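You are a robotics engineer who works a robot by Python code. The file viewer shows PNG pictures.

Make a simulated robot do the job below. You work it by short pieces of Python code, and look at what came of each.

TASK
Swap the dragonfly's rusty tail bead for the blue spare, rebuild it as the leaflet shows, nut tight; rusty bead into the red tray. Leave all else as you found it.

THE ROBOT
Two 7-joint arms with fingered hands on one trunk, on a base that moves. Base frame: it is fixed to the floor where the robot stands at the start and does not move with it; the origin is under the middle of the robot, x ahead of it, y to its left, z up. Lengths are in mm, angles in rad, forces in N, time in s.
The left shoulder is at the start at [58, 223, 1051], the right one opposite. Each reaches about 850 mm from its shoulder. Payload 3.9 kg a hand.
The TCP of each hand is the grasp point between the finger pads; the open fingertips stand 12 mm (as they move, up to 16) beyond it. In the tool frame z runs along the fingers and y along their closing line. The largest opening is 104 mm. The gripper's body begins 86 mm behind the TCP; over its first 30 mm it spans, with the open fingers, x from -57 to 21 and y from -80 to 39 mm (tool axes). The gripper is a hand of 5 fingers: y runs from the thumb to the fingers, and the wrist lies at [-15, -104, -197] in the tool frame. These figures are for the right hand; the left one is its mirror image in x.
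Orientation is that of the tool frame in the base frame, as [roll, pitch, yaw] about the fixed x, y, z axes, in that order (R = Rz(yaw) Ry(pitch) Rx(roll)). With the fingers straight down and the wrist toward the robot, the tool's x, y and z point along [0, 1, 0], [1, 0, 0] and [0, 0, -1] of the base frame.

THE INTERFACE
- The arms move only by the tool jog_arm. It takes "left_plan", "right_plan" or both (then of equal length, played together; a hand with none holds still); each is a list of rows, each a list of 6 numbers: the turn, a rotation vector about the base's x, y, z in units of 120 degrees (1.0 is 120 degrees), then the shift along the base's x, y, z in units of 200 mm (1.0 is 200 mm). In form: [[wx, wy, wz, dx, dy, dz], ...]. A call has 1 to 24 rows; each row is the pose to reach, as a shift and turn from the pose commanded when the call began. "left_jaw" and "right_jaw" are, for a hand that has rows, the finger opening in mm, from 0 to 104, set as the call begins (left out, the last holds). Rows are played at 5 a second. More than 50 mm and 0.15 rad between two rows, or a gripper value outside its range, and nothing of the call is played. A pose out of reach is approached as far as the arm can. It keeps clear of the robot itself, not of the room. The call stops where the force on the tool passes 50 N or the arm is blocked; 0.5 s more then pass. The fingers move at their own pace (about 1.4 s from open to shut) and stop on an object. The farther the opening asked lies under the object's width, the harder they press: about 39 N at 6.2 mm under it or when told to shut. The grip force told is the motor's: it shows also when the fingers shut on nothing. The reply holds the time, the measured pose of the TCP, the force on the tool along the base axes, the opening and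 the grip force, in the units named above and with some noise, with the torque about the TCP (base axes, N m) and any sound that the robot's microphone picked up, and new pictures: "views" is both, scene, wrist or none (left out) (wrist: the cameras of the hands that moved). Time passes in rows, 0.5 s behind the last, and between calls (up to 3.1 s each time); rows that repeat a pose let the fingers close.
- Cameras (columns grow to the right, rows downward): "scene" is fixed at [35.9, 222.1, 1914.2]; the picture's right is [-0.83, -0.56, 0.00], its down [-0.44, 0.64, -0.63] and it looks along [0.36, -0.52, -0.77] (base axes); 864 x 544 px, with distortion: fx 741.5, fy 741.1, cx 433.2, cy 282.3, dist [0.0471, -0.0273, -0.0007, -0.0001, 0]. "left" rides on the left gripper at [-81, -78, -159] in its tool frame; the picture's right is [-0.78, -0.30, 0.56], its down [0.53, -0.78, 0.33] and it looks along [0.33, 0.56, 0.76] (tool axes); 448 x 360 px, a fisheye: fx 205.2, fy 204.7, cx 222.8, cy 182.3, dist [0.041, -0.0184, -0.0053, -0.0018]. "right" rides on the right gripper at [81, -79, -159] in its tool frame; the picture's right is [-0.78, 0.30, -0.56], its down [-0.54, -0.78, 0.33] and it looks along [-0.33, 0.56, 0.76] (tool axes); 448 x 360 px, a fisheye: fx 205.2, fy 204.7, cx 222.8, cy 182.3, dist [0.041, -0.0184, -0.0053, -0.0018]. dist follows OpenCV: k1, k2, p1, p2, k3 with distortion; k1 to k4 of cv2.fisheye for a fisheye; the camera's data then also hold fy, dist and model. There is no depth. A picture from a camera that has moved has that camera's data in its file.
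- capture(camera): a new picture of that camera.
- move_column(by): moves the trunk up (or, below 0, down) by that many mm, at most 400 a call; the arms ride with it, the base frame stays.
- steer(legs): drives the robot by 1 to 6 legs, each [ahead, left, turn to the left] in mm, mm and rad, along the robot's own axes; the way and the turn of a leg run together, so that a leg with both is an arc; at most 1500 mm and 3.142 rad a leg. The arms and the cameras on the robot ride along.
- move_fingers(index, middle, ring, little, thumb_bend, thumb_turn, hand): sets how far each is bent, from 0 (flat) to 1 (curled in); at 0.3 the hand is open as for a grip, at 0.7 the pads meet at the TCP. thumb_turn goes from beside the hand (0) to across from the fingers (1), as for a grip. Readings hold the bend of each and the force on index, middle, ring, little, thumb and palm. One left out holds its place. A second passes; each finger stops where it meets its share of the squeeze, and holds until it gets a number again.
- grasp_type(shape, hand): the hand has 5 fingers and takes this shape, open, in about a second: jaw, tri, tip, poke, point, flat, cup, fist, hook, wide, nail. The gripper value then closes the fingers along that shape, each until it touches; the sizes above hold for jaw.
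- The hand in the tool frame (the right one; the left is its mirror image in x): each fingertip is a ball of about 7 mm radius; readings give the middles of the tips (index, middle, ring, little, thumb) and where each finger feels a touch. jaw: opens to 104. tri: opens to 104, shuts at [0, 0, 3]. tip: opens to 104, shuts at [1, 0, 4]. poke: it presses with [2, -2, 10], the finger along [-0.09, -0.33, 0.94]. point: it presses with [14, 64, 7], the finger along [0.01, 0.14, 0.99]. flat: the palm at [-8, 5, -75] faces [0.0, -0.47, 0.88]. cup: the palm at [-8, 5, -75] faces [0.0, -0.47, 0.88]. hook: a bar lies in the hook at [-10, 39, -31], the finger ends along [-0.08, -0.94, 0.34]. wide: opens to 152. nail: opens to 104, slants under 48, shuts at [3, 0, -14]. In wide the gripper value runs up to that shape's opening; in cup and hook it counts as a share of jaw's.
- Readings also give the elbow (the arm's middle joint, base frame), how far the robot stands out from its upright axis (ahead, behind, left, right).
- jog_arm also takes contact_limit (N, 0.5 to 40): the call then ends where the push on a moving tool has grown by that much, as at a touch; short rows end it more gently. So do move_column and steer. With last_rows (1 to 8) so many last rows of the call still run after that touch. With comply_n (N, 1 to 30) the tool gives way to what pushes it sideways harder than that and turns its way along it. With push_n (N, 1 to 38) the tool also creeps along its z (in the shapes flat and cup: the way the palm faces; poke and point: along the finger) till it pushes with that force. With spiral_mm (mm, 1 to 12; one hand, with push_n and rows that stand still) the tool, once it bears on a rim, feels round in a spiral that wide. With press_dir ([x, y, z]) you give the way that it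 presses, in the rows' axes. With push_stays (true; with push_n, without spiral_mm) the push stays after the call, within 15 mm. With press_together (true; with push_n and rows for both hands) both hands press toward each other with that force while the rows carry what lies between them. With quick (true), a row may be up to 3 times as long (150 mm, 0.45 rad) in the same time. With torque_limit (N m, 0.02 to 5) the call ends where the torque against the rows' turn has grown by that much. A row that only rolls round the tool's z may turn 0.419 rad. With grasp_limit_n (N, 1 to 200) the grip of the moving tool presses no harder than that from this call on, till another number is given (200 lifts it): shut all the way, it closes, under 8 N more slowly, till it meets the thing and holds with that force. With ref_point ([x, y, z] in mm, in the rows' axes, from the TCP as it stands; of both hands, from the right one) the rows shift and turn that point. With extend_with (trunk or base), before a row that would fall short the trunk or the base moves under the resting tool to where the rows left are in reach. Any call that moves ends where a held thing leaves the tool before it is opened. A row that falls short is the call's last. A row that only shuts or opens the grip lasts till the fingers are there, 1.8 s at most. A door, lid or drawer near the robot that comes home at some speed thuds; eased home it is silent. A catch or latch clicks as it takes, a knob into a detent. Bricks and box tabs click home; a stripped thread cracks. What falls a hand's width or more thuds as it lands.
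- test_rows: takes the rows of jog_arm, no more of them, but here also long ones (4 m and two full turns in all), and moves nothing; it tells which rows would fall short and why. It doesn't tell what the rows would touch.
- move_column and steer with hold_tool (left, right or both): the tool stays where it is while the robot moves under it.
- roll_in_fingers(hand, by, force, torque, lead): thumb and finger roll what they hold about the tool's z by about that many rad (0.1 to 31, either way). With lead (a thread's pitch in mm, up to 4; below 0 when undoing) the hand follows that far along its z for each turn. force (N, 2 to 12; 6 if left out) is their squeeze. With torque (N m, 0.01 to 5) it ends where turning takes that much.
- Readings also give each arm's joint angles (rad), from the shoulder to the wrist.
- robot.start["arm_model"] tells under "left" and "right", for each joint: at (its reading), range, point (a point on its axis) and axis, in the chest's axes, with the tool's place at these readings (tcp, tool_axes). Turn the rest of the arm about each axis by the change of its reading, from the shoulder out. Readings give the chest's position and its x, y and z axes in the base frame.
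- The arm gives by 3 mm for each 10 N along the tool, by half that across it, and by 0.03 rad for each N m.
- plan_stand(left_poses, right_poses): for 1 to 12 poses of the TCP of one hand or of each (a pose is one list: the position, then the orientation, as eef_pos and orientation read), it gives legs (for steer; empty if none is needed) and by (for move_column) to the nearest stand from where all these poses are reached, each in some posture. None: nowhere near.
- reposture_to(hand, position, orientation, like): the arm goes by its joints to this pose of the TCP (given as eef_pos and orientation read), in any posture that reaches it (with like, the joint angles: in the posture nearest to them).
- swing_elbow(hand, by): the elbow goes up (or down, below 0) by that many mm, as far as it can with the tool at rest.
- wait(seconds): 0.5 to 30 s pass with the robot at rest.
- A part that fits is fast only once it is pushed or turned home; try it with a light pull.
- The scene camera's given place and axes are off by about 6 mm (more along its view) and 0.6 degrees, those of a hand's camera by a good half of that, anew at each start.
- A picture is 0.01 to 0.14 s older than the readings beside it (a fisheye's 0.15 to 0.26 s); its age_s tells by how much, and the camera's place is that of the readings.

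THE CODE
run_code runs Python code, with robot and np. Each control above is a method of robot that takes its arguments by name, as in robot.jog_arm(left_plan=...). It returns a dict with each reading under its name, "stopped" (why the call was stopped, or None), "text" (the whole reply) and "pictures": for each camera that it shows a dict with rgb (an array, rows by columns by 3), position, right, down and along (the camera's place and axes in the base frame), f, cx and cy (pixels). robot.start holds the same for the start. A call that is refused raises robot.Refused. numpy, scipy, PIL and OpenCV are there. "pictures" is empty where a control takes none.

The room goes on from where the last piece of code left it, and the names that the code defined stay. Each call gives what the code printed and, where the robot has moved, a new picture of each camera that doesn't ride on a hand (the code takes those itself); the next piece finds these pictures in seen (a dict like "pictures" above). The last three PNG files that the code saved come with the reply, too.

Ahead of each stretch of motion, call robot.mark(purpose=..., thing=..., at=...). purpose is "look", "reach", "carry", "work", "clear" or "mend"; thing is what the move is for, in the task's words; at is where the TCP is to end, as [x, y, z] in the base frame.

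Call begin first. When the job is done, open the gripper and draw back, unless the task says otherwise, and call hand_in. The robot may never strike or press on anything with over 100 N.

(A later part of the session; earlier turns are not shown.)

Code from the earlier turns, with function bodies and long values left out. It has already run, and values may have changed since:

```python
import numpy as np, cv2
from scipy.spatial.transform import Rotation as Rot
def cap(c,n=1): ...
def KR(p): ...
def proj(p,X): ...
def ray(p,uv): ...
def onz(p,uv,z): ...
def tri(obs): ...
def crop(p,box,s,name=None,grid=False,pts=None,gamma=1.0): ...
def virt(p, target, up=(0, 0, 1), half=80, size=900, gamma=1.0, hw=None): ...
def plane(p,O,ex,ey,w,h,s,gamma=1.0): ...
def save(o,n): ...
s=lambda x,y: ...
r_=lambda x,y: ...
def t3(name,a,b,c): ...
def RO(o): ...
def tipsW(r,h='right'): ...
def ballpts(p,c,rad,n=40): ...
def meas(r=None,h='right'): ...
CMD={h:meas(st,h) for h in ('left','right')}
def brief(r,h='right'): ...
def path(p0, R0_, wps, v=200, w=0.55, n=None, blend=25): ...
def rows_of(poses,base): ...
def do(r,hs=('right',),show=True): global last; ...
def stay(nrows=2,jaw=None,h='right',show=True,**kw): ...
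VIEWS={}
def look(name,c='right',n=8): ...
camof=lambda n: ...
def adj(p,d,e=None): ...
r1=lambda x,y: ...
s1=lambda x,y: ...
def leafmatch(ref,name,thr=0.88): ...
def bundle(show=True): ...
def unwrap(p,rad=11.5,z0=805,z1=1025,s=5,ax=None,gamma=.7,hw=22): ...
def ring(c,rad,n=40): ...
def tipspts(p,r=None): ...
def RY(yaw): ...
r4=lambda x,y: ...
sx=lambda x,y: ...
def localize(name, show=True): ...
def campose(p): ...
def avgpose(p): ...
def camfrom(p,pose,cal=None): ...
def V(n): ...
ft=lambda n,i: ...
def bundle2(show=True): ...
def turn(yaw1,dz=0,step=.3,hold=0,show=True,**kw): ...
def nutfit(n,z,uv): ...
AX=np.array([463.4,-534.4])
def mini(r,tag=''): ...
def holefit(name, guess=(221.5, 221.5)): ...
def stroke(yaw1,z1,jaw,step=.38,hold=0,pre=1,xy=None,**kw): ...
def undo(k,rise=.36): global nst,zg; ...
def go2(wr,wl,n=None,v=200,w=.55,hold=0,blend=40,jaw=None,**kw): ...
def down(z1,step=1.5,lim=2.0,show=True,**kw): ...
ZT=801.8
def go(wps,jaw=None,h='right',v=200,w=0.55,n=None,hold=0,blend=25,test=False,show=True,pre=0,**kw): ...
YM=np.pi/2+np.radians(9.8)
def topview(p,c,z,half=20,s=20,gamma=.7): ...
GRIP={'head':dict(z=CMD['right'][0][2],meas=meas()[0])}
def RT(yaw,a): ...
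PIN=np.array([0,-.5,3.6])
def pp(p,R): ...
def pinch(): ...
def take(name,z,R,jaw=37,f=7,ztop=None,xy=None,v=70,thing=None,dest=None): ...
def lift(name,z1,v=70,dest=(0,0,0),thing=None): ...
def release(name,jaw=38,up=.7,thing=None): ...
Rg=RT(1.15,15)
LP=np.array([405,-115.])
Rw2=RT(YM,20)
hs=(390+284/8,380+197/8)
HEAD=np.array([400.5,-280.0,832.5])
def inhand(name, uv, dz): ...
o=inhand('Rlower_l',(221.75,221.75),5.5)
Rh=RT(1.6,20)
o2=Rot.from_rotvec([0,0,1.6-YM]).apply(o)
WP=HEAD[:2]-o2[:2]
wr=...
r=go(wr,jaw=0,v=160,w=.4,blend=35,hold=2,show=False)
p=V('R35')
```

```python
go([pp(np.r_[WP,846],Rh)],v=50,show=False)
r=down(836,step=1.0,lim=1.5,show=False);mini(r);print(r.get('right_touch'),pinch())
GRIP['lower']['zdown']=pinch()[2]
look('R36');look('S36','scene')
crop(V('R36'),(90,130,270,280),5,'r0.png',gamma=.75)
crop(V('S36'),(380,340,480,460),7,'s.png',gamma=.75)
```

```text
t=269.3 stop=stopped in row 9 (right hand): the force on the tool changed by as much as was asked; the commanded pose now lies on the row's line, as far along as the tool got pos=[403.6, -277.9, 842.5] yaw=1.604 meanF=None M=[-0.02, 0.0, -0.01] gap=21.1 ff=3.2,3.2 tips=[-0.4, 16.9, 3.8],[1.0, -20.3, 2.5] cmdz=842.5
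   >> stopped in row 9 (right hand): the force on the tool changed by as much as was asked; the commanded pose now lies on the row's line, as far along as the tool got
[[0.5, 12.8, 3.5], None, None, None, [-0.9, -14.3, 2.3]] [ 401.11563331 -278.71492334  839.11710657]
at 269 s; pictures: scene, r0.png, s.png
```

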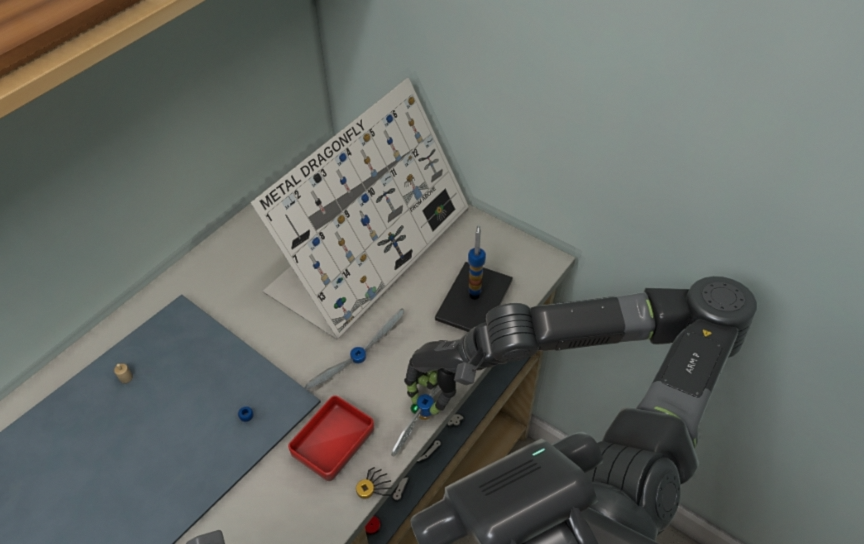

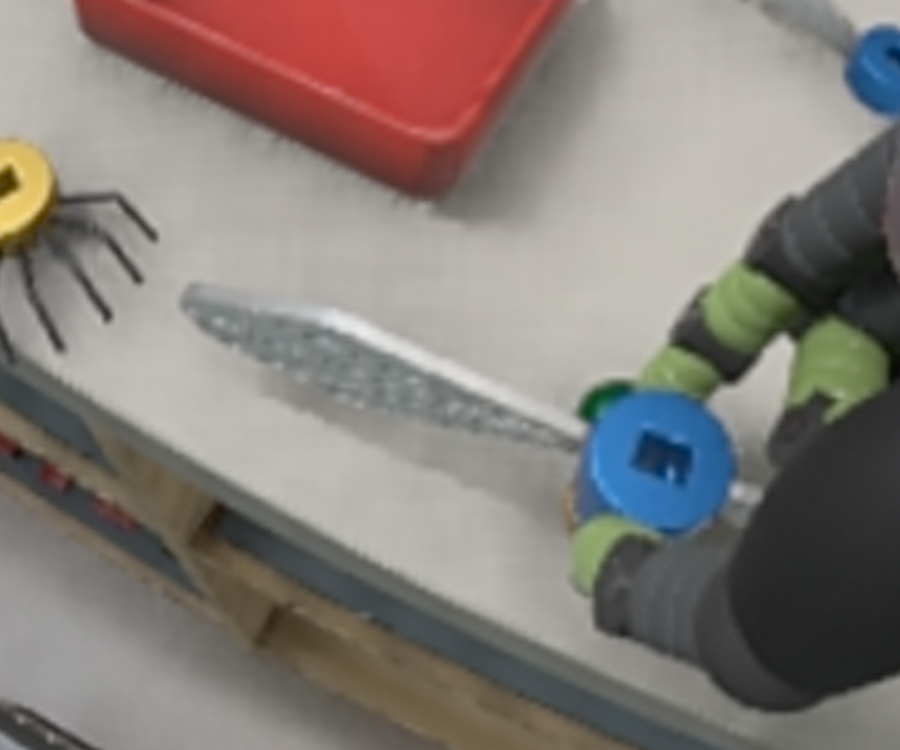

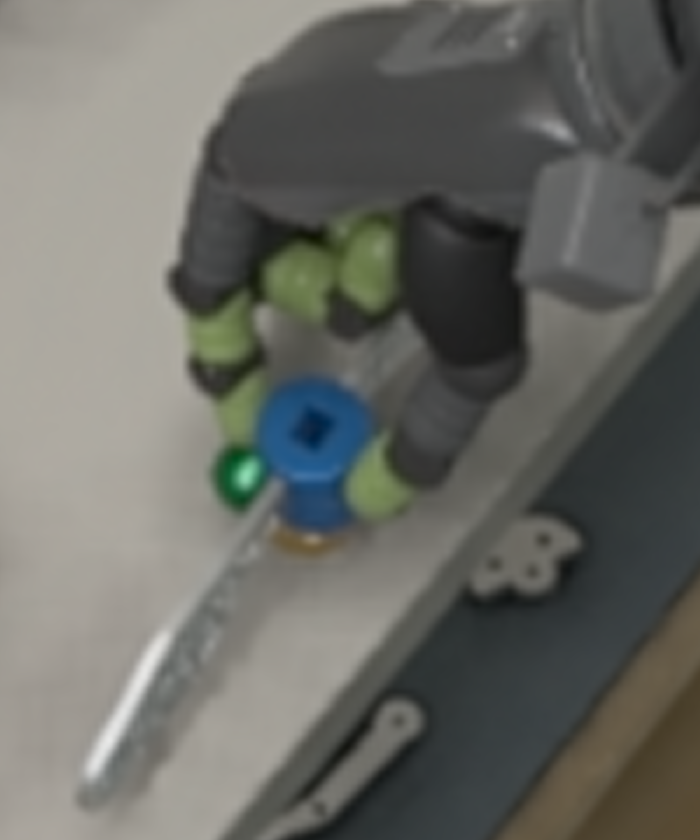

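```python
print('wall',[onz(V('S36'),q,0).round() for q in [(560,448),(700,542)]],[onz(V('S36'),q,80).round() for q in [(540,418),(750,540)]])
release('lower',jaw=38,up=.4,thing='lower wings')
look('S37','scene')
Rb=RT(1.42,30)
robot.mark(purpose='reach',thing='thorax',at=[463,-536,929])
wr=[pp(np.r_[WP,925],Rh),pp((440,-420,1030),RT(1.48,27)),pp(np.r_[AX,1030],Rb),pp(np.r_[AX,958],Rb)]
print(go(wr,test=True))
r=go(wr,jaw=42,v=190,w=.6,blend=35,hold=2);print(r['stands out'],r['right_elbow'])
look('R38');look('S38','scene');p=V('R38')
save(np.hstack([crop(V('Rlower_r'),(150,160,270,280),6,gamma=.75),crop(p,(150,150,270,270),6,gamma=.75,pts=np.vstack([proj(p,ring(np.r_[AX,926],15)),proj(p,[np.r_[AX,1003.3]])]))]),'r0.png')
save(np.hstack([crop(V('S38'),(440,170,540,320),6,gamma=.75),crop(V('S38'),(370,340,470,490),6,gamma=.75)]),'s.png')
save(np.hstack([unwrap(V(n),s=6,rad=r,z0=805,z1=960) for n,r in (('S35',15),('S35',12))]),'u.png')
```

```text
wall [array([ 289., -765.,   -0.]), array([-131., -731.,    0.])] [array([ 367., -774.,   80.]), array([-223., -764.,   80.])]
every row is in reach
right fingertips at the last pose, as now bent (base frame): [[490.0, -538.0, 958.0], [455.0, -565.0, 998.0], [449.0, -583.0, 996.0], [445.0, -597.0, 996.0], [437.0, -530.0, 958.0]]
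t=274.7 stop=None pos=[ 463.5 -536.8  959.6] ori=[3.135, -0.522, 1.422] F=[-0.7, 0.5, 0.1] M=[0.0, 0.0, 0.02] gap=42.9 grip=0.0 ff=[0.0, 0.0, 0.0, 0.0, 0.0, 0.0]
   tips [0.1, 28.1, 3.6] [-0.3, -29.5, 3.3] cmd [ 463.6 -536.3  961.1] q [-0.157, 1.475, 0.656, 1.431, 1.902, -1.229, 0.112]
   >> right joints allow a turn about the tool's z of: [2.443, -1.222]
[514.0, 422.0, 563.0, 687.0] [63.5, -551.8, 1030.2]
at 275 s; pictures: scene, r0.png, s.png, u.png
```

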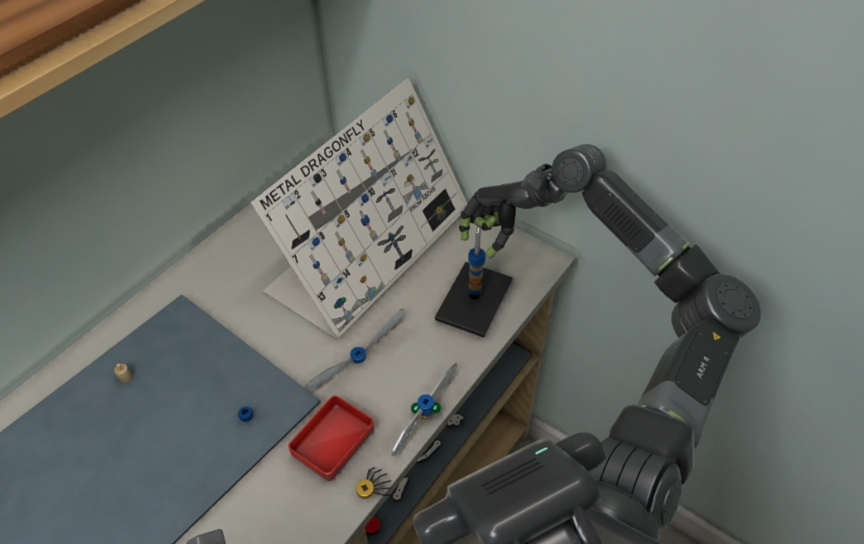

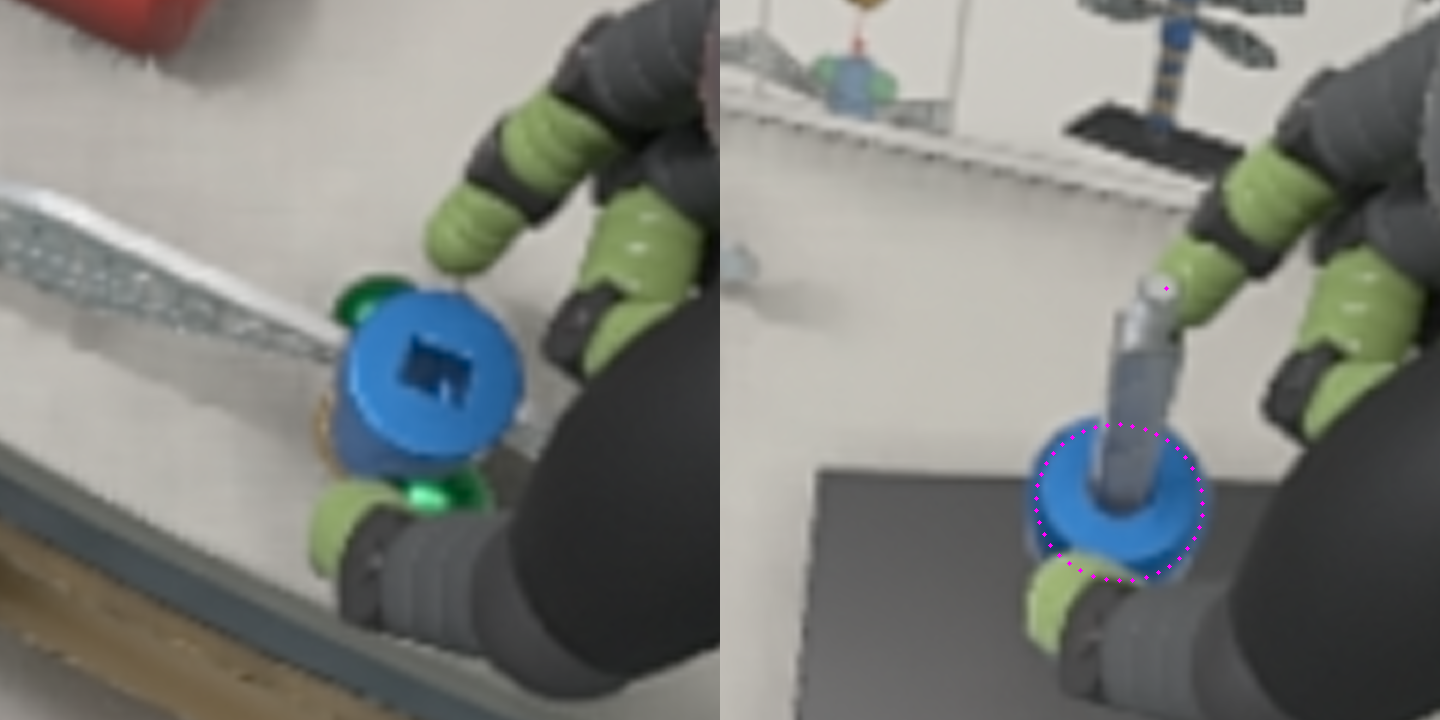

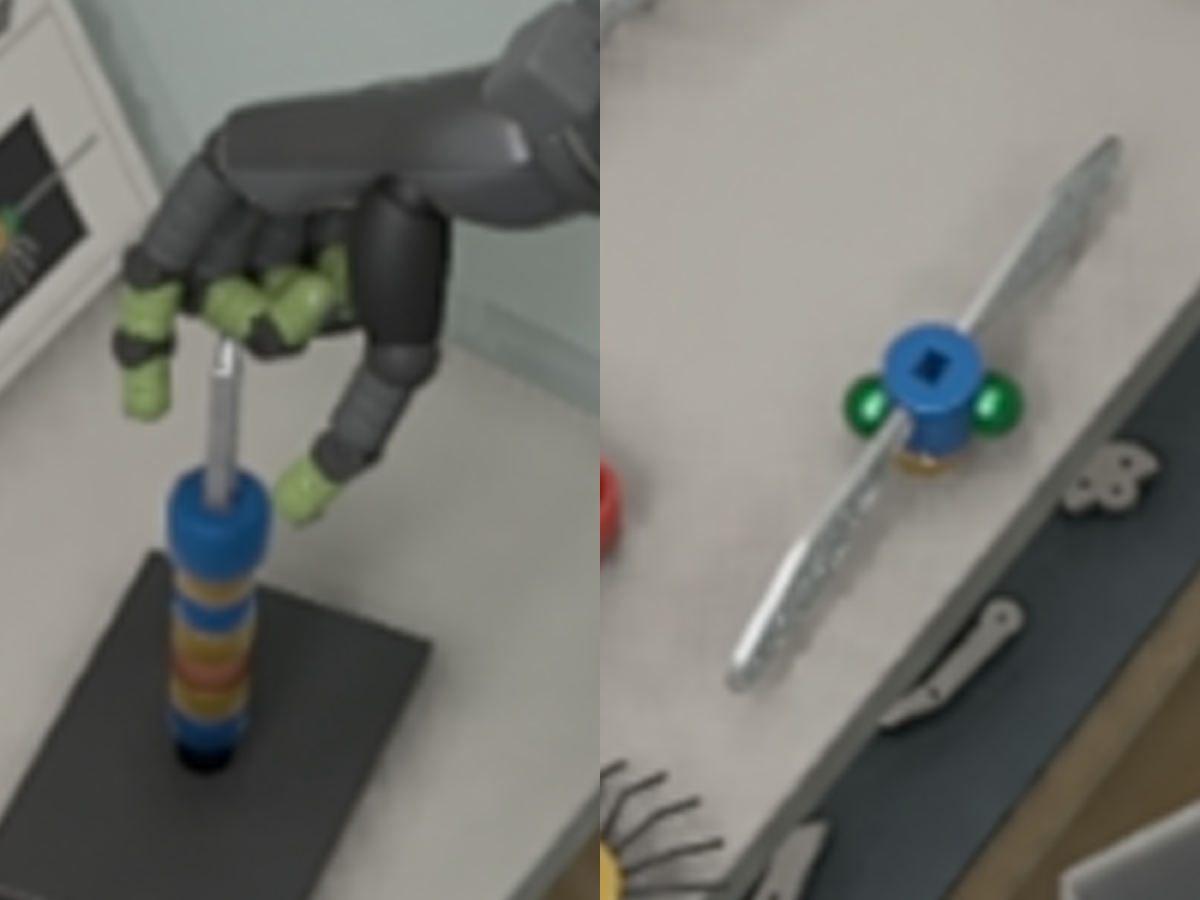

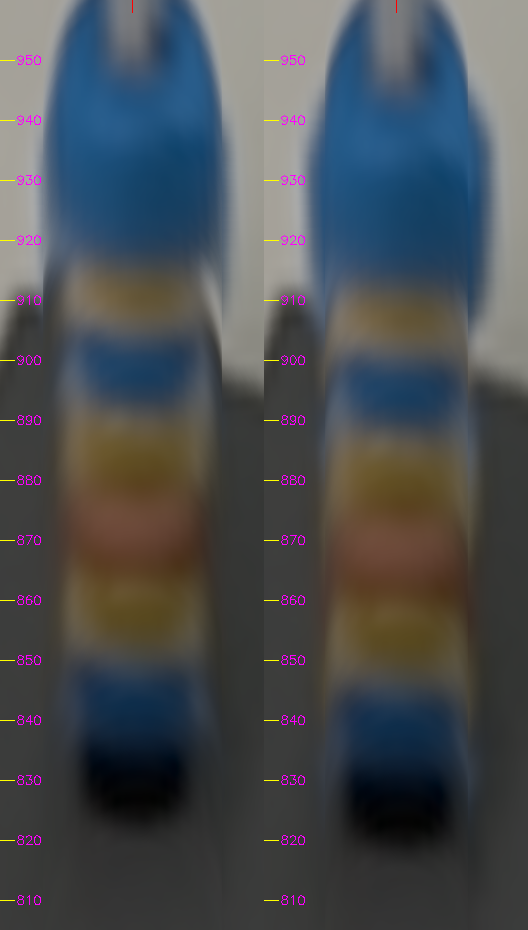

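```python
take('thorax',926.5,Rb,jaw=41,v=60)
look('S39','scene')
lift('thorax',1030,dest=(480,-255,817),v=90)
save(np.hstack([crop(V(n),(150,140,270,270),6,gamma=.75) for n in ('Rthorax_g','Rthorax_l')]),'r0.png')
crop(V('S39'),(440,170,540,320),6,'s.png',gamma=.75)
```

```text
grip t=277.8 stop=None pos=[464.5, -537.4, 930.6] yaw=1.422 meanF=[-0.11, -0.12, 0.12] M=[0.0, 0.0, 0.04] gap=23.7 ff=6.3,6.5 tips=[0.0, 20.1, 4.3],[-0.8, -19.6, 3.0] cmdz=929.6
[[0.7, 15.2, 4.1], None, None, None, [0.0, -14.8, 3.2]]
lifted t=280.1 stop=None pos=[463.9, -535.8, 1033.4] yaw=1.419 meanF=[0.17, 0.01, -0.5] M=[0.01, -0.02, 0.03] gap=24.2 ff=6.5,6.5 tips=[0.0, 20.1, 4.3],[-0.7, -20.1, 2.8] cmdz=1033.1
at 280 s; pictures: scene, r0.png, s.png
```

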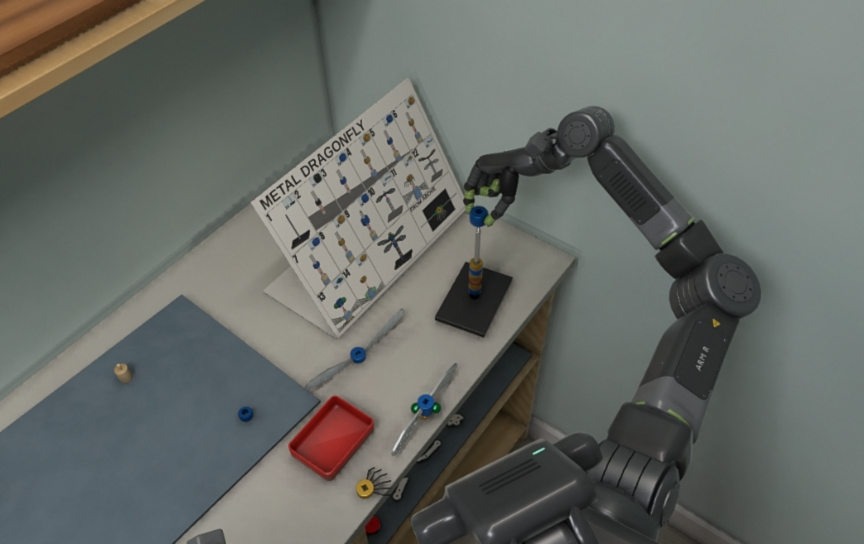

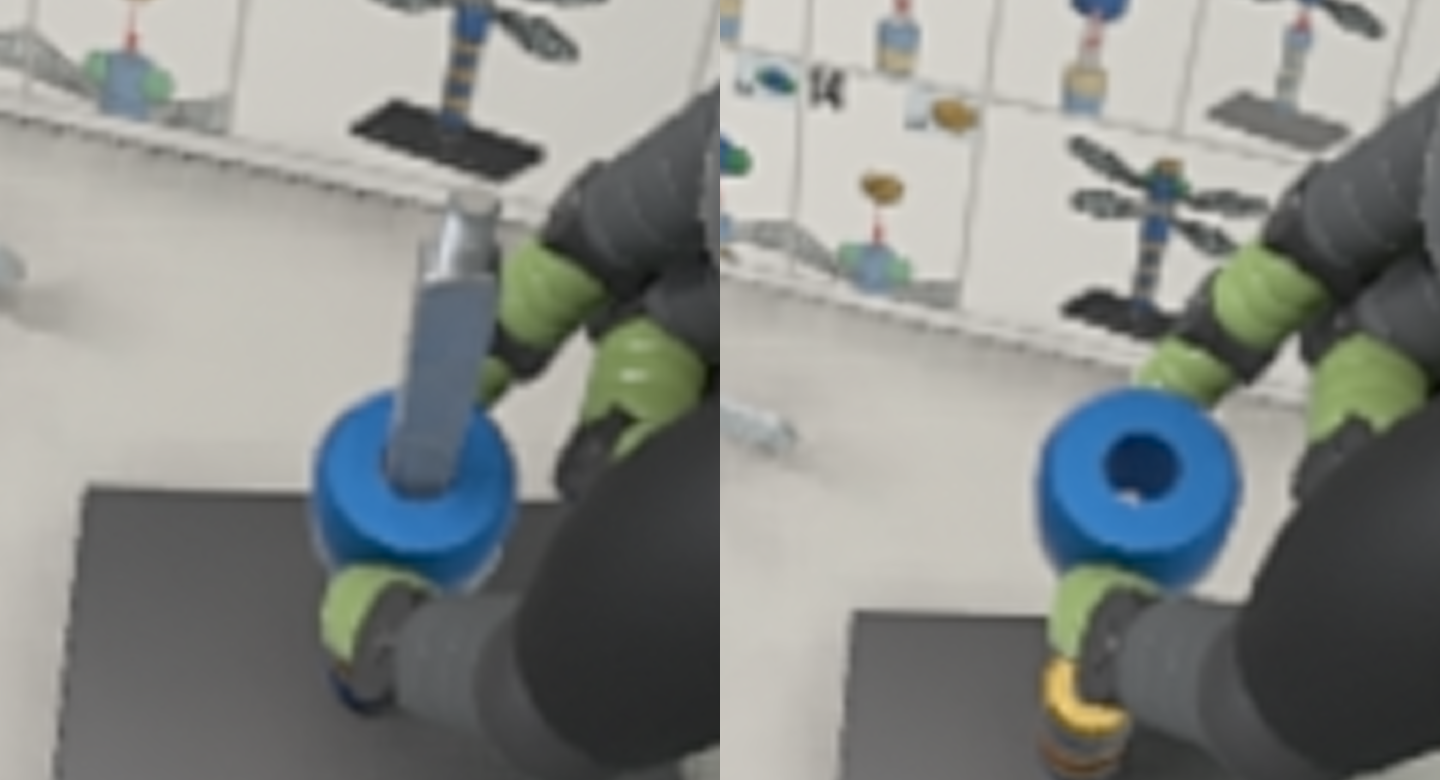

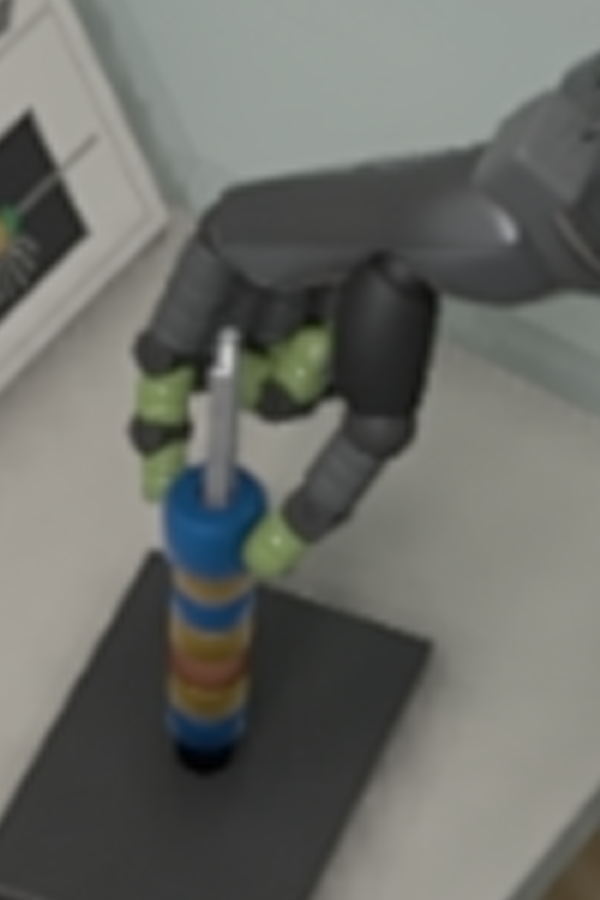

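```python
Rp=RT(1.55,30)
def park(name,xy,zexp,R=None,thing=None):
    R=Rp if R is None else R
    wr=[pp(np.r_[AX,1042],None or CMD['right'][1]),pp((474,max(-420,xy[1]-150) if xy[1]>-300 else -440,1040),R),pp(np.r_[xy,940],R),pp(np.r_[xy,zexp+7],R)]
    t=go(wr,test=True)
    assert t.startswith('every'),t
    r=go(wr,v=190,w=.55,blend=45,show=False);mini(r)
    r=down(zexp-5,step=1.2,lim=1.5,show=False);mini(r);print(r.get('right_touch'),pinch())
    GRIP[name]['zdown']=pinch()[2];look('R'+name+'_d')
park('thorax',(482,-252),ZT+11.5)
look('S40','scene')
crop(V('Rthorax_d'),(130,140,290,290),5,'r0.png',gamma=.75)
crop(V('S40'),(340,280,500,460),5,'s.png',gamma=.75)
```

```text
t=283.9 stop=None pos=[483.3, -253.6, 824.5] yaw=1.548 meanF=None M=[-0.02, 0.02, 0.03] gap=25.3 ff=6.8,6.8 tips=[0.9, 18.9, 3.7],[-0.1, -19.9, 2.3] cmdz=823.4
 t=286.3 stop=stopped in row 9 (right hand): the force on the tool changed by as much as was asked; the commanded pose now lies on the row's line, as far along as the tool got pos=[483.8, -254.1, 814.9] yaw=1.548 meanF=None M=[-0.02, 0.02, -0.01] gap=25.7 ff=7.3,6.8 tips=[0.9, 18.9, 3.7],[0.9, -20.3, 3.7] cmdz=814.9
   >> stopped in row 9 (right hand): the force on the tool changed by as much as was asked; the commanded pose now lies on the row's line, as far along as the tool got
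[[1.4, 14.7, 4.3], None, None, None, [0.4, -14.7, 3.0]] [ 482.         -252.          811.78230855]
at 286 s; pictures: scene, r0.png, s.png
```

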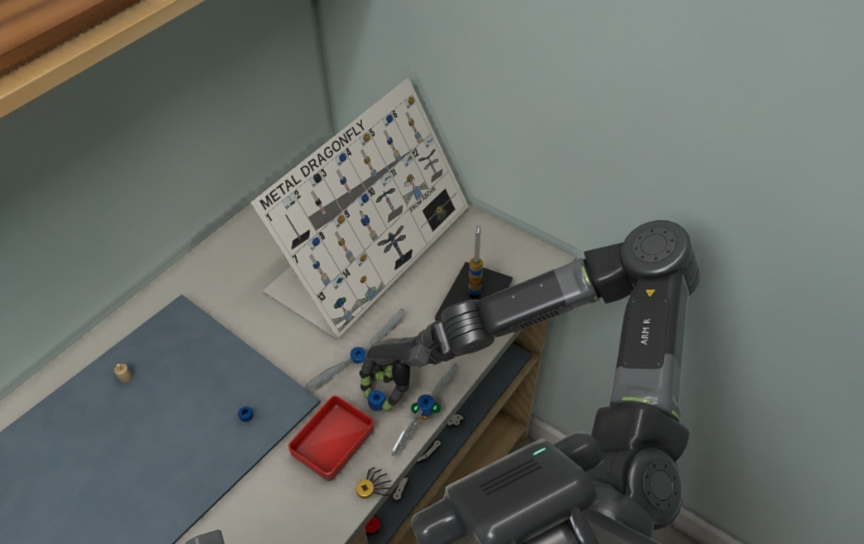

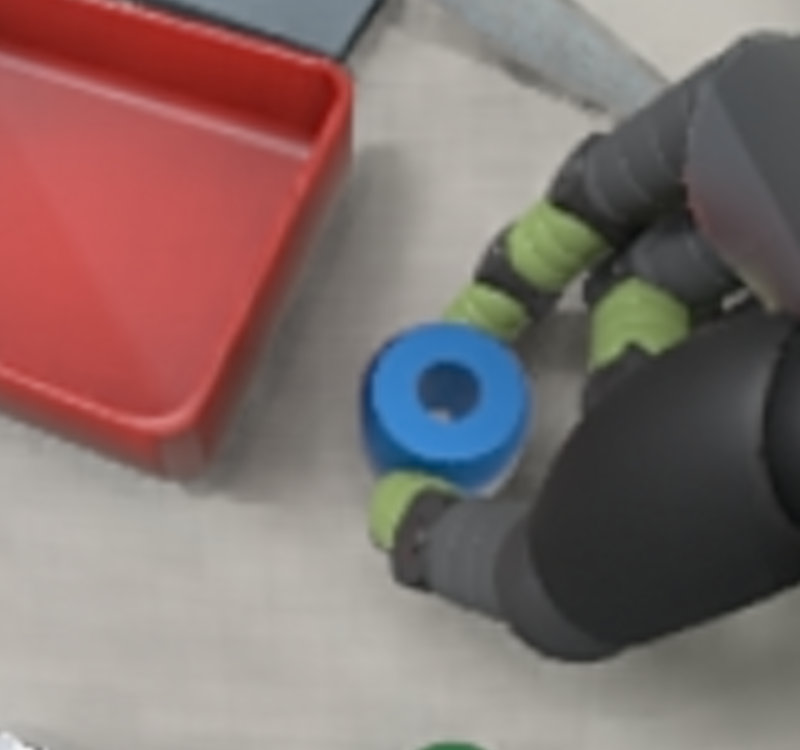

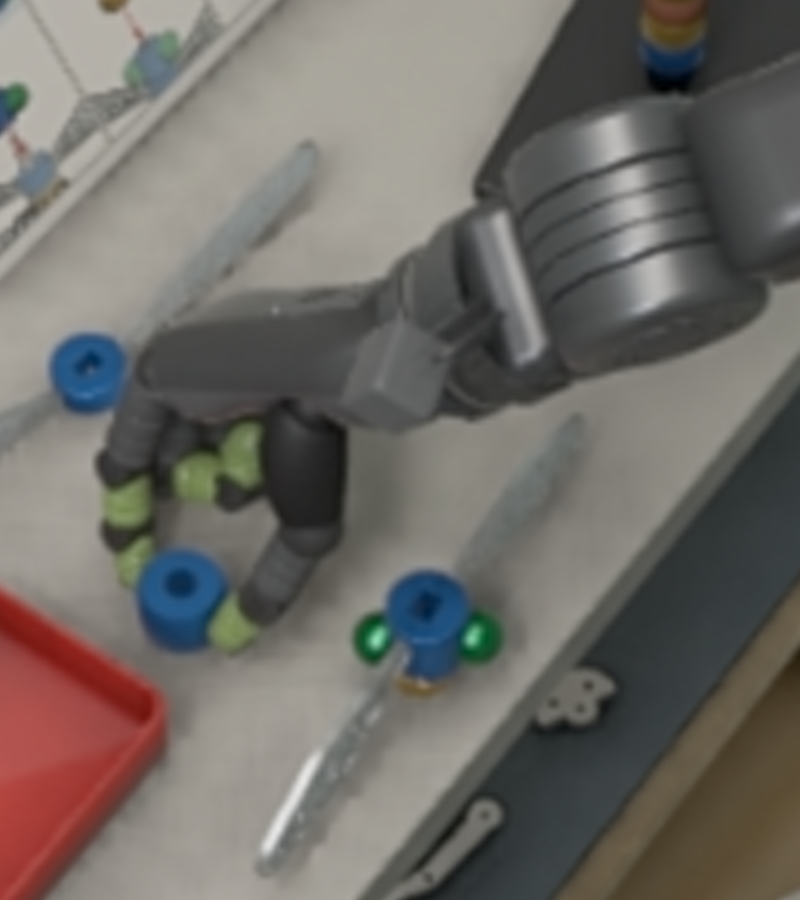

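```python
def fetch(name,xy0,z,jaw=36,f=6,thing=None,R=None):
    R=Rb if R is None else R
    robot.mark(purpose='reach',thing=thing or name,at=[round(float(a)) for a in pp(np.r_[AX,z],R)[0]])
    wr=[pp(np.r_[xy0,935],CMD['right'][1]),pp((472,-440,1036),R),pp(np.r_[AX,1038],R),pp(np.r_[AX,z],R)]
    t=go(wr,test=True);assert t.startswith('every'),t
    r=go(wr,jaw=jaw,v=170,w=.55,blend=28,show=False);mini(r,'at')
    r=stay(3,jaw=0,grasp_limit_n=f,show=False);mini(r,'grip');print(r.get('right_touch'))
    look('R'+name+'_g');GRIP[name]=dict(z=z,R=R,meas=meas()[0],cmd=CMD['right'],touch=r.get('right_touch'))
release('thorax',jaw=41)
CMD['right']=(CMD['right'][0]+np.array([.4,0,0]),CMD['right'][1])
fetch('gold3',(482,-252),910.3,thing='gold tail bead')
look('S41','scene')
save(np.hstack([crop(V(n),(150,140,270,270),6,gamma=.75) for n in ('Rthorax_r','Rgold3_g')]),'r0.png')
crop(V('S41'),(445,200,525,310),9,'s.png',gamma=.75)
```

```text
at t=292.8 stop=None pos=[464.0, -536.4, 912.8] yaw=1.422 meanF=None M=[0.01, -0.01, 0.01] gap=36.3 ff=0.1,0.1 tips=[0.7, 24.9, 3.7],[0.2, -26.1, 3.2] cmdz=913.4
grip t=294.8 stop=None pos=[464.0, -536.3, 912.9] yaw=1.422 meanF=[-0.33, 0.12, 0.11] M=[0.0, 0.01, -0.04] gap=18.1 ff=6.1,6.0 tips=[0.7, 14.7, 3.9],[0.0, -16.4, 2.9] cmdz=913.4
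[[-0.1, 9.4, 3.8], None, None, None, [-0.2, -11.9, 3.4]]
at 295 s; pictures: scene, r0.png, s.png
```

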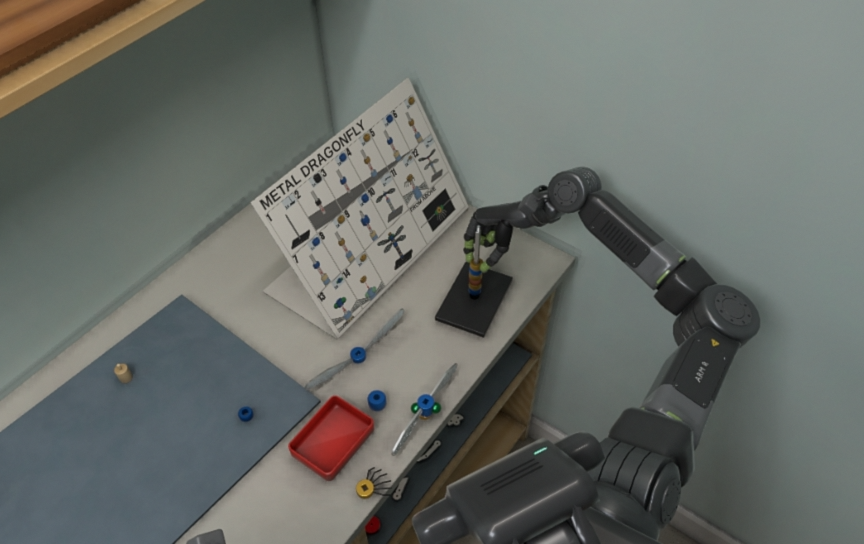

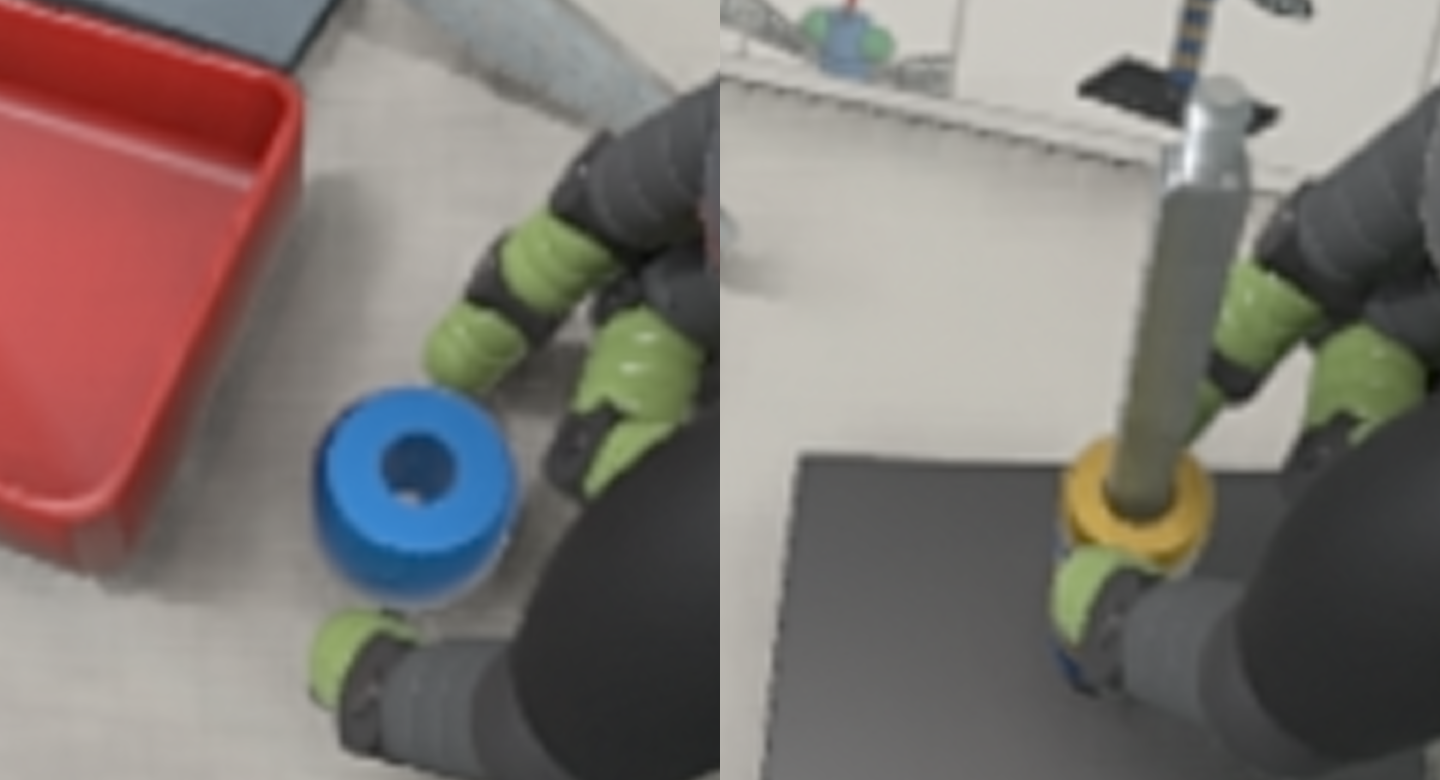

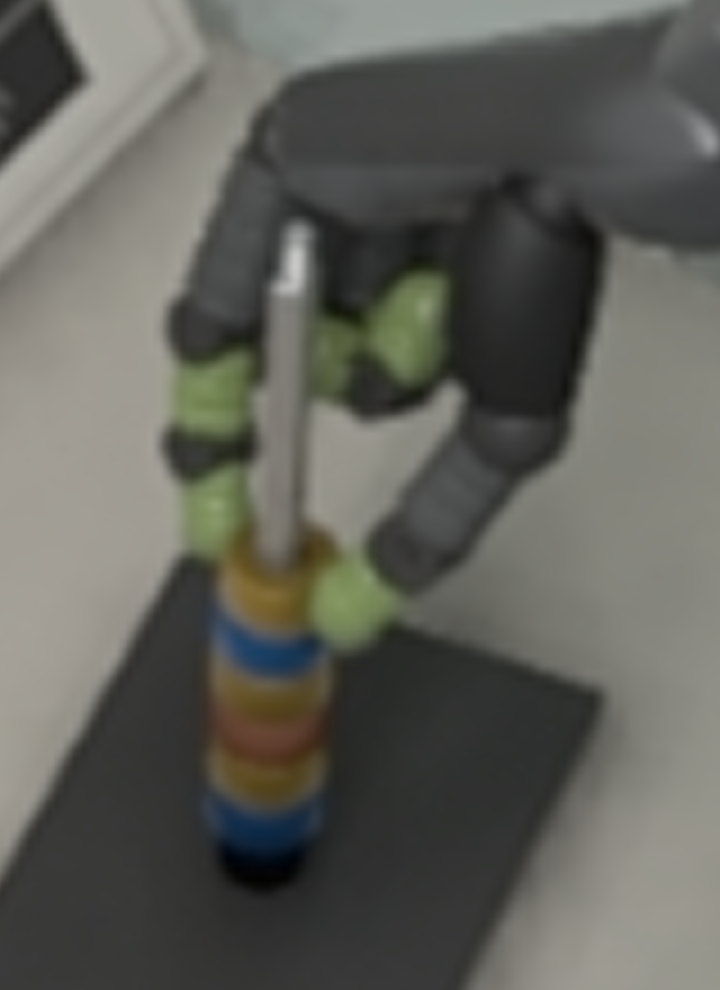

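```python
r=lift('gold3',1025,dest=(482,-289,813),v=100,thing='gold tail bead')
assert r['right_finger_gap']>12
park('gold3',(482,-289),ZT+8)
save(np.hstack([crop(V(n),(170,160,270,270),7,gamma=.75) for n in ('Rgold3_l','Rgold3_d')]),'r0.png')
```

```text
lifted t=296.9 stop=None pos=[463.6, -536.6, 1028.5] yaw=1.423 meanF=[-0.1, -0.07, 0.04] M=[-0.01, -0.01, 0.06] gap=18.2 ff=5.9,5.9 tips=[0.7, 14.7, 3.9],[0.0, -16.4, 2.9] cmdz=1028.1
 t=300.0 stop=None pos=[481.2, -290.7, 820.1] yaw=1.551 meanF=None M=[-0.01, -0.01, 0.05] gap=17.7 ff=5.2,5.2 tips=[0.7, 14.7, 3.9],[0.7, -16.5, 3.5] cmdz=819.9
 t=302.1 stop=stopped in row 8 (right hand): the force on the tool changed by as much as was asked; the commanded pose now lies on the row's line, as far along as the tool got pos=[482.6, -289.5, 813.5] yaw=1.551 meanF=None M=[0.02, -0.01, 0.02] gap=17.7 ff=5.7,5.4 tips=[0.7, 14.7, 3.9],[-0.6, -16.7, 2.7] cmdz=813.5
   >> stopped in row 8 (right hand): the force on the tool changed by as much as was asked; the commanded pose now lies on the row's line, as far along as the tool got
[[-0.8, 10.5, 3.6], None, None, None, [1.1, -10.6, 3.3]] [ 482.         -289.          810.38230855]
at 302 s; pictures: scene, r0.png
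```

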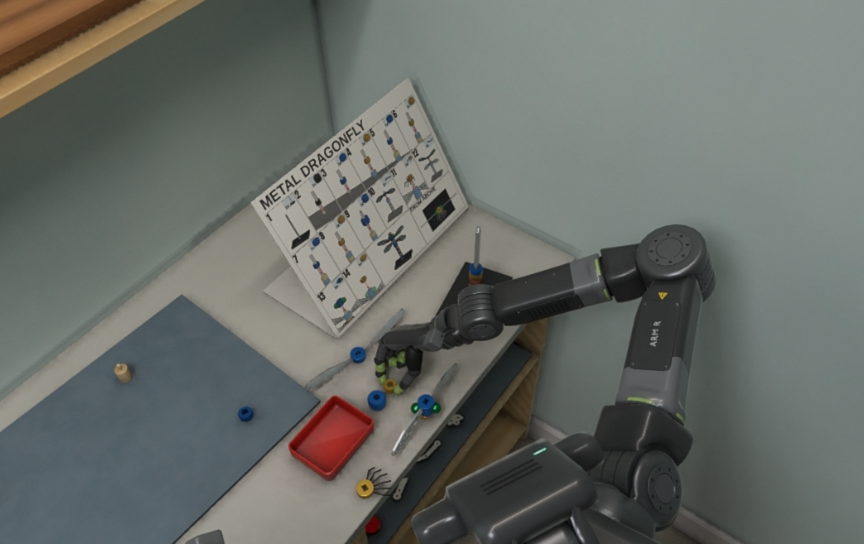

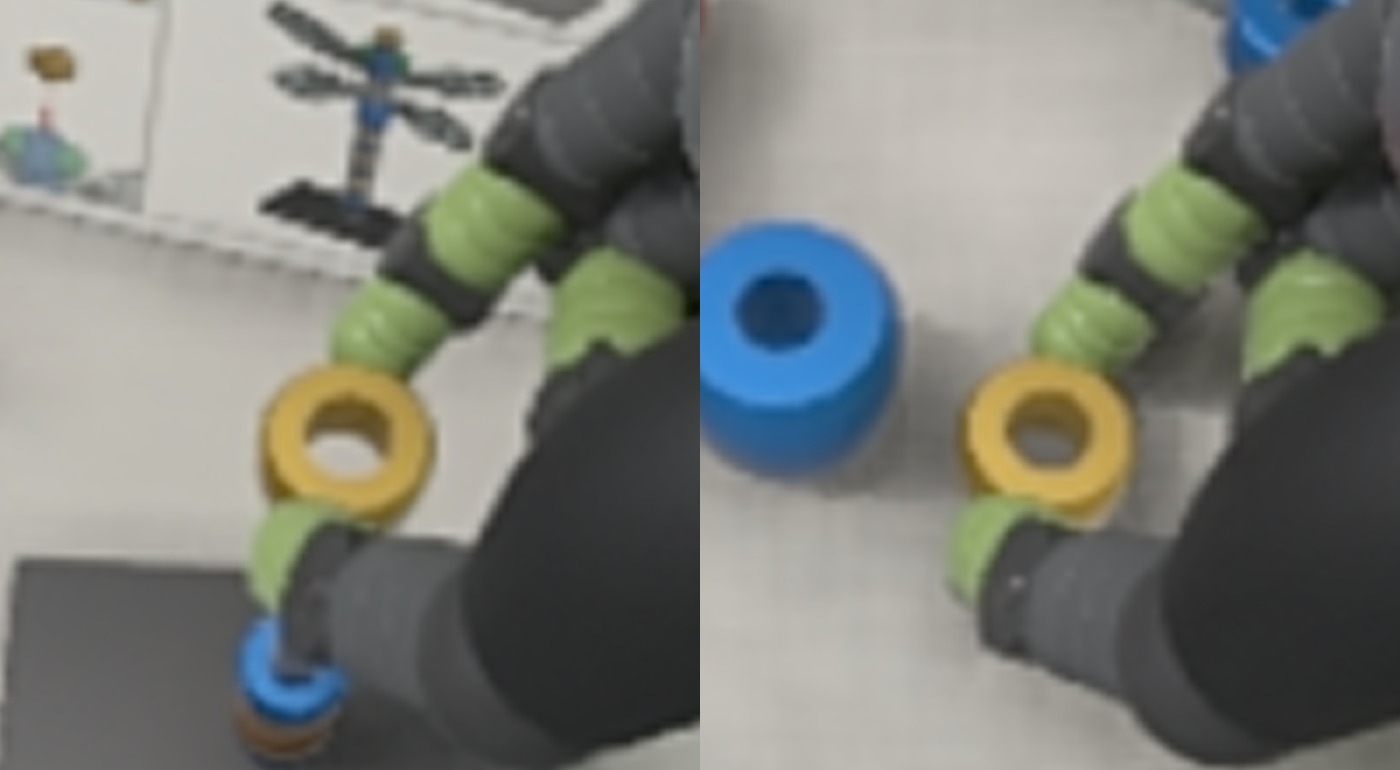

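```python
release('gold3',jaw=35,thing='gold tail bead')
fetch('blue2',(482,-289),896.6,thing='blue tail bead')
look('S42','scene')
save(np.hstack([crop(V(n),(150,130,270,270),6,gamma=.75) for n in ('Rgold3_r','Rblue2_g')]),'r0.png')
crop(V('S42'),(445,200,525,310),9,'s.png',gamma=.75)
```

```text
at t=308.0 stop=None pos=[463.0, -535.3, 898.7] yaw=1.422 meanF=None M=[0.06, 0.02, 0.01] gap=33.9 ff=0.0,0.1 tips=[-0.3, 25.0, 4.4],[0.3, -26.7, 2.0] cmdz=899.7
grip t=310.6 stop=None pos=[463.3, -535.2, 898.5] yaw=1.419 meanF=[1.02, 0.15, 0.18] M=[0.0, -0.02, 0.01] gap=17.8 ff=6.5,4.7 tips=[0.0, 15.1, 4.3],[0.3, -17.8, 2.9] cmdz=899.7
[[0.4, 9.9, 3.9], None, None, None, [0.4, -10.8, 3.0]]
at 311 s; pictures: scene, r0.png, s.png
```

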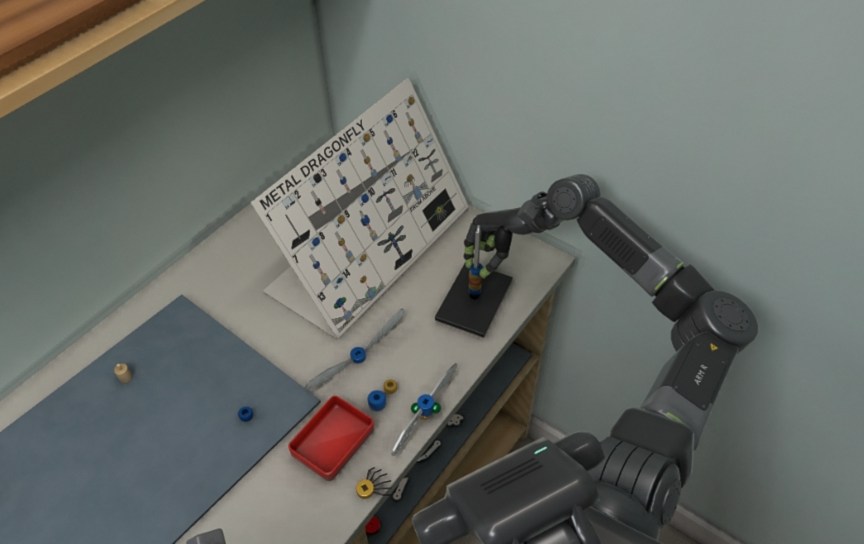

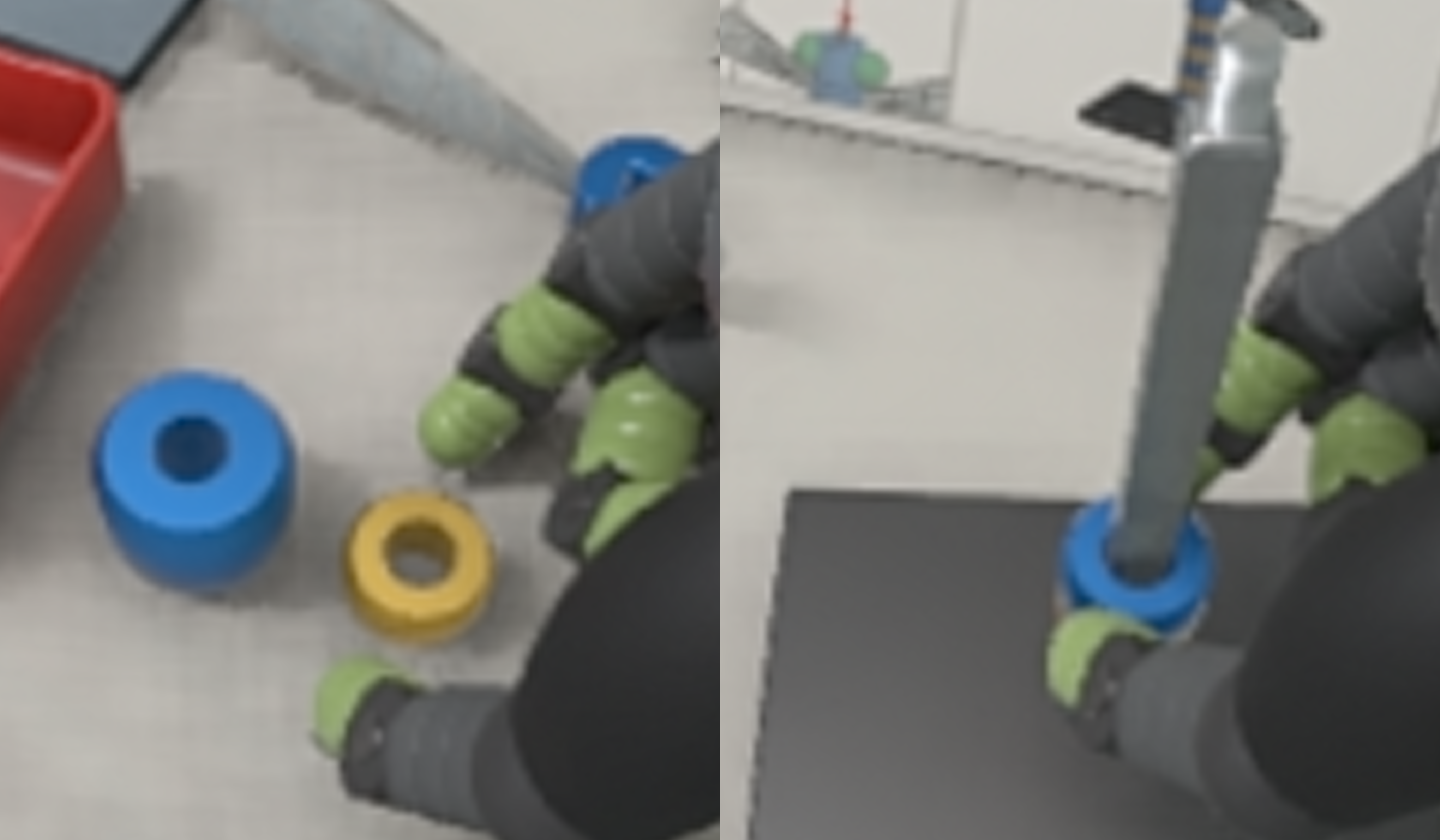

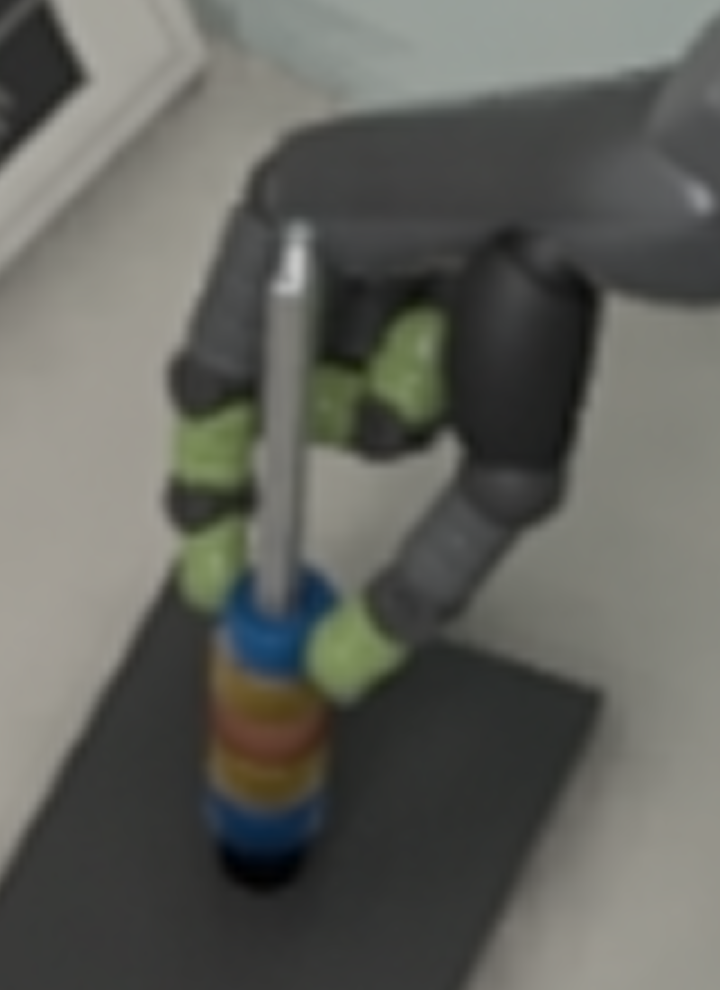

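```python
r=lift('blue2',1025,dest=(482,-321,813),v=100,thing='blue tail bead')
assert r['right_finger_gap']>12
park('blue2',(482,-321),ZT+8)
release('blue2',jaw=35,thing='blue tail bead')
fetch('gold2',(482,-321),883.0,thing='gold tail bead')
look('S43','scene')
save(np.hstack([crop(V(n),(150,130,270,270),6,gamma=.75) for n in ('Rblue2_r','Rgold2_g')]),'r0.png')
crop(V('S43'),(445,200,525,310),9,'s.png',gamma=.75)
```

```text
lifted t=312.6 stop=None pos=[462.5, -537.4, 1028.9] yaw=1.421 meanF=[-0.03, 0.2, 0.1] M=[0.01, -0.01, -0.01] gap=18.0 ff=5.6,5.7 tips=[0.0, 15.1, 4.3],[0.3, -17.8, 2.9] cmdz=1028.1
 t=316.2 stop=None pos=[482.3, -324.4, 820.4] yaw=1.552 meanF=None M=[0.01, 0.02, -0.02] gap=18.4 ff=5.6,5.6 tips=[0.0, 15.1, 4.3],[0.3, -17.8, 2.9] cmdz=819.9
 t=318.6 stop=stopped in row 9 (right hand): the force on the tool changed by as much as was asked; the commanded pose now lies on the row's line, as far along as the tool got pos=[482.4, -321.7, 812.9] yaw=1.551 meanF=None M=[0.02, 0.01, 0.0] gap=18.4 ff=5.7,7.1 tips=[0.1, 14.0, 3.8],[0.3, -17.8, 2.9] cmdz=812.9
   >> stopped in row 9 (right hand): the force on the tool changed by as much as was asked; the commanded pose now lies on the row's line, as far along as the tool got
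[[0.8, 10.0, 3.2], None, None, None, [-1.0, -13.6, 4.6]] [ 482.         -321.          809.78230855]
at t=324.4 stop=None pos=[462.7, -537.0, 883.0] yaw=1.421 meanF=None M=[0.01, 0.02, 0.0] gap=36.2 ff=0.1,0.0 tips=[0.0, 23.5, 4.0],[0.8, -26.6, 2.9] cmdz=886.1
grip t=326.1 stop=None pos=[462.7, -537.1, 883.4] yaw=1.421 meanF=[0.09, 0.14, 0.19] M=[0.0, 0.03, -0.02] gap=19.3 ff=5.1,5.2 tips=[0.2, 16.8, 4.0],[0.0, -15.8, 2.7] cmdz=886.1
[[0.4, 11.8, 3.5], None, None, None, [0.7, -10.3, 3.2]]
at 326 s; pictures: scene, r0.png, s.png
```

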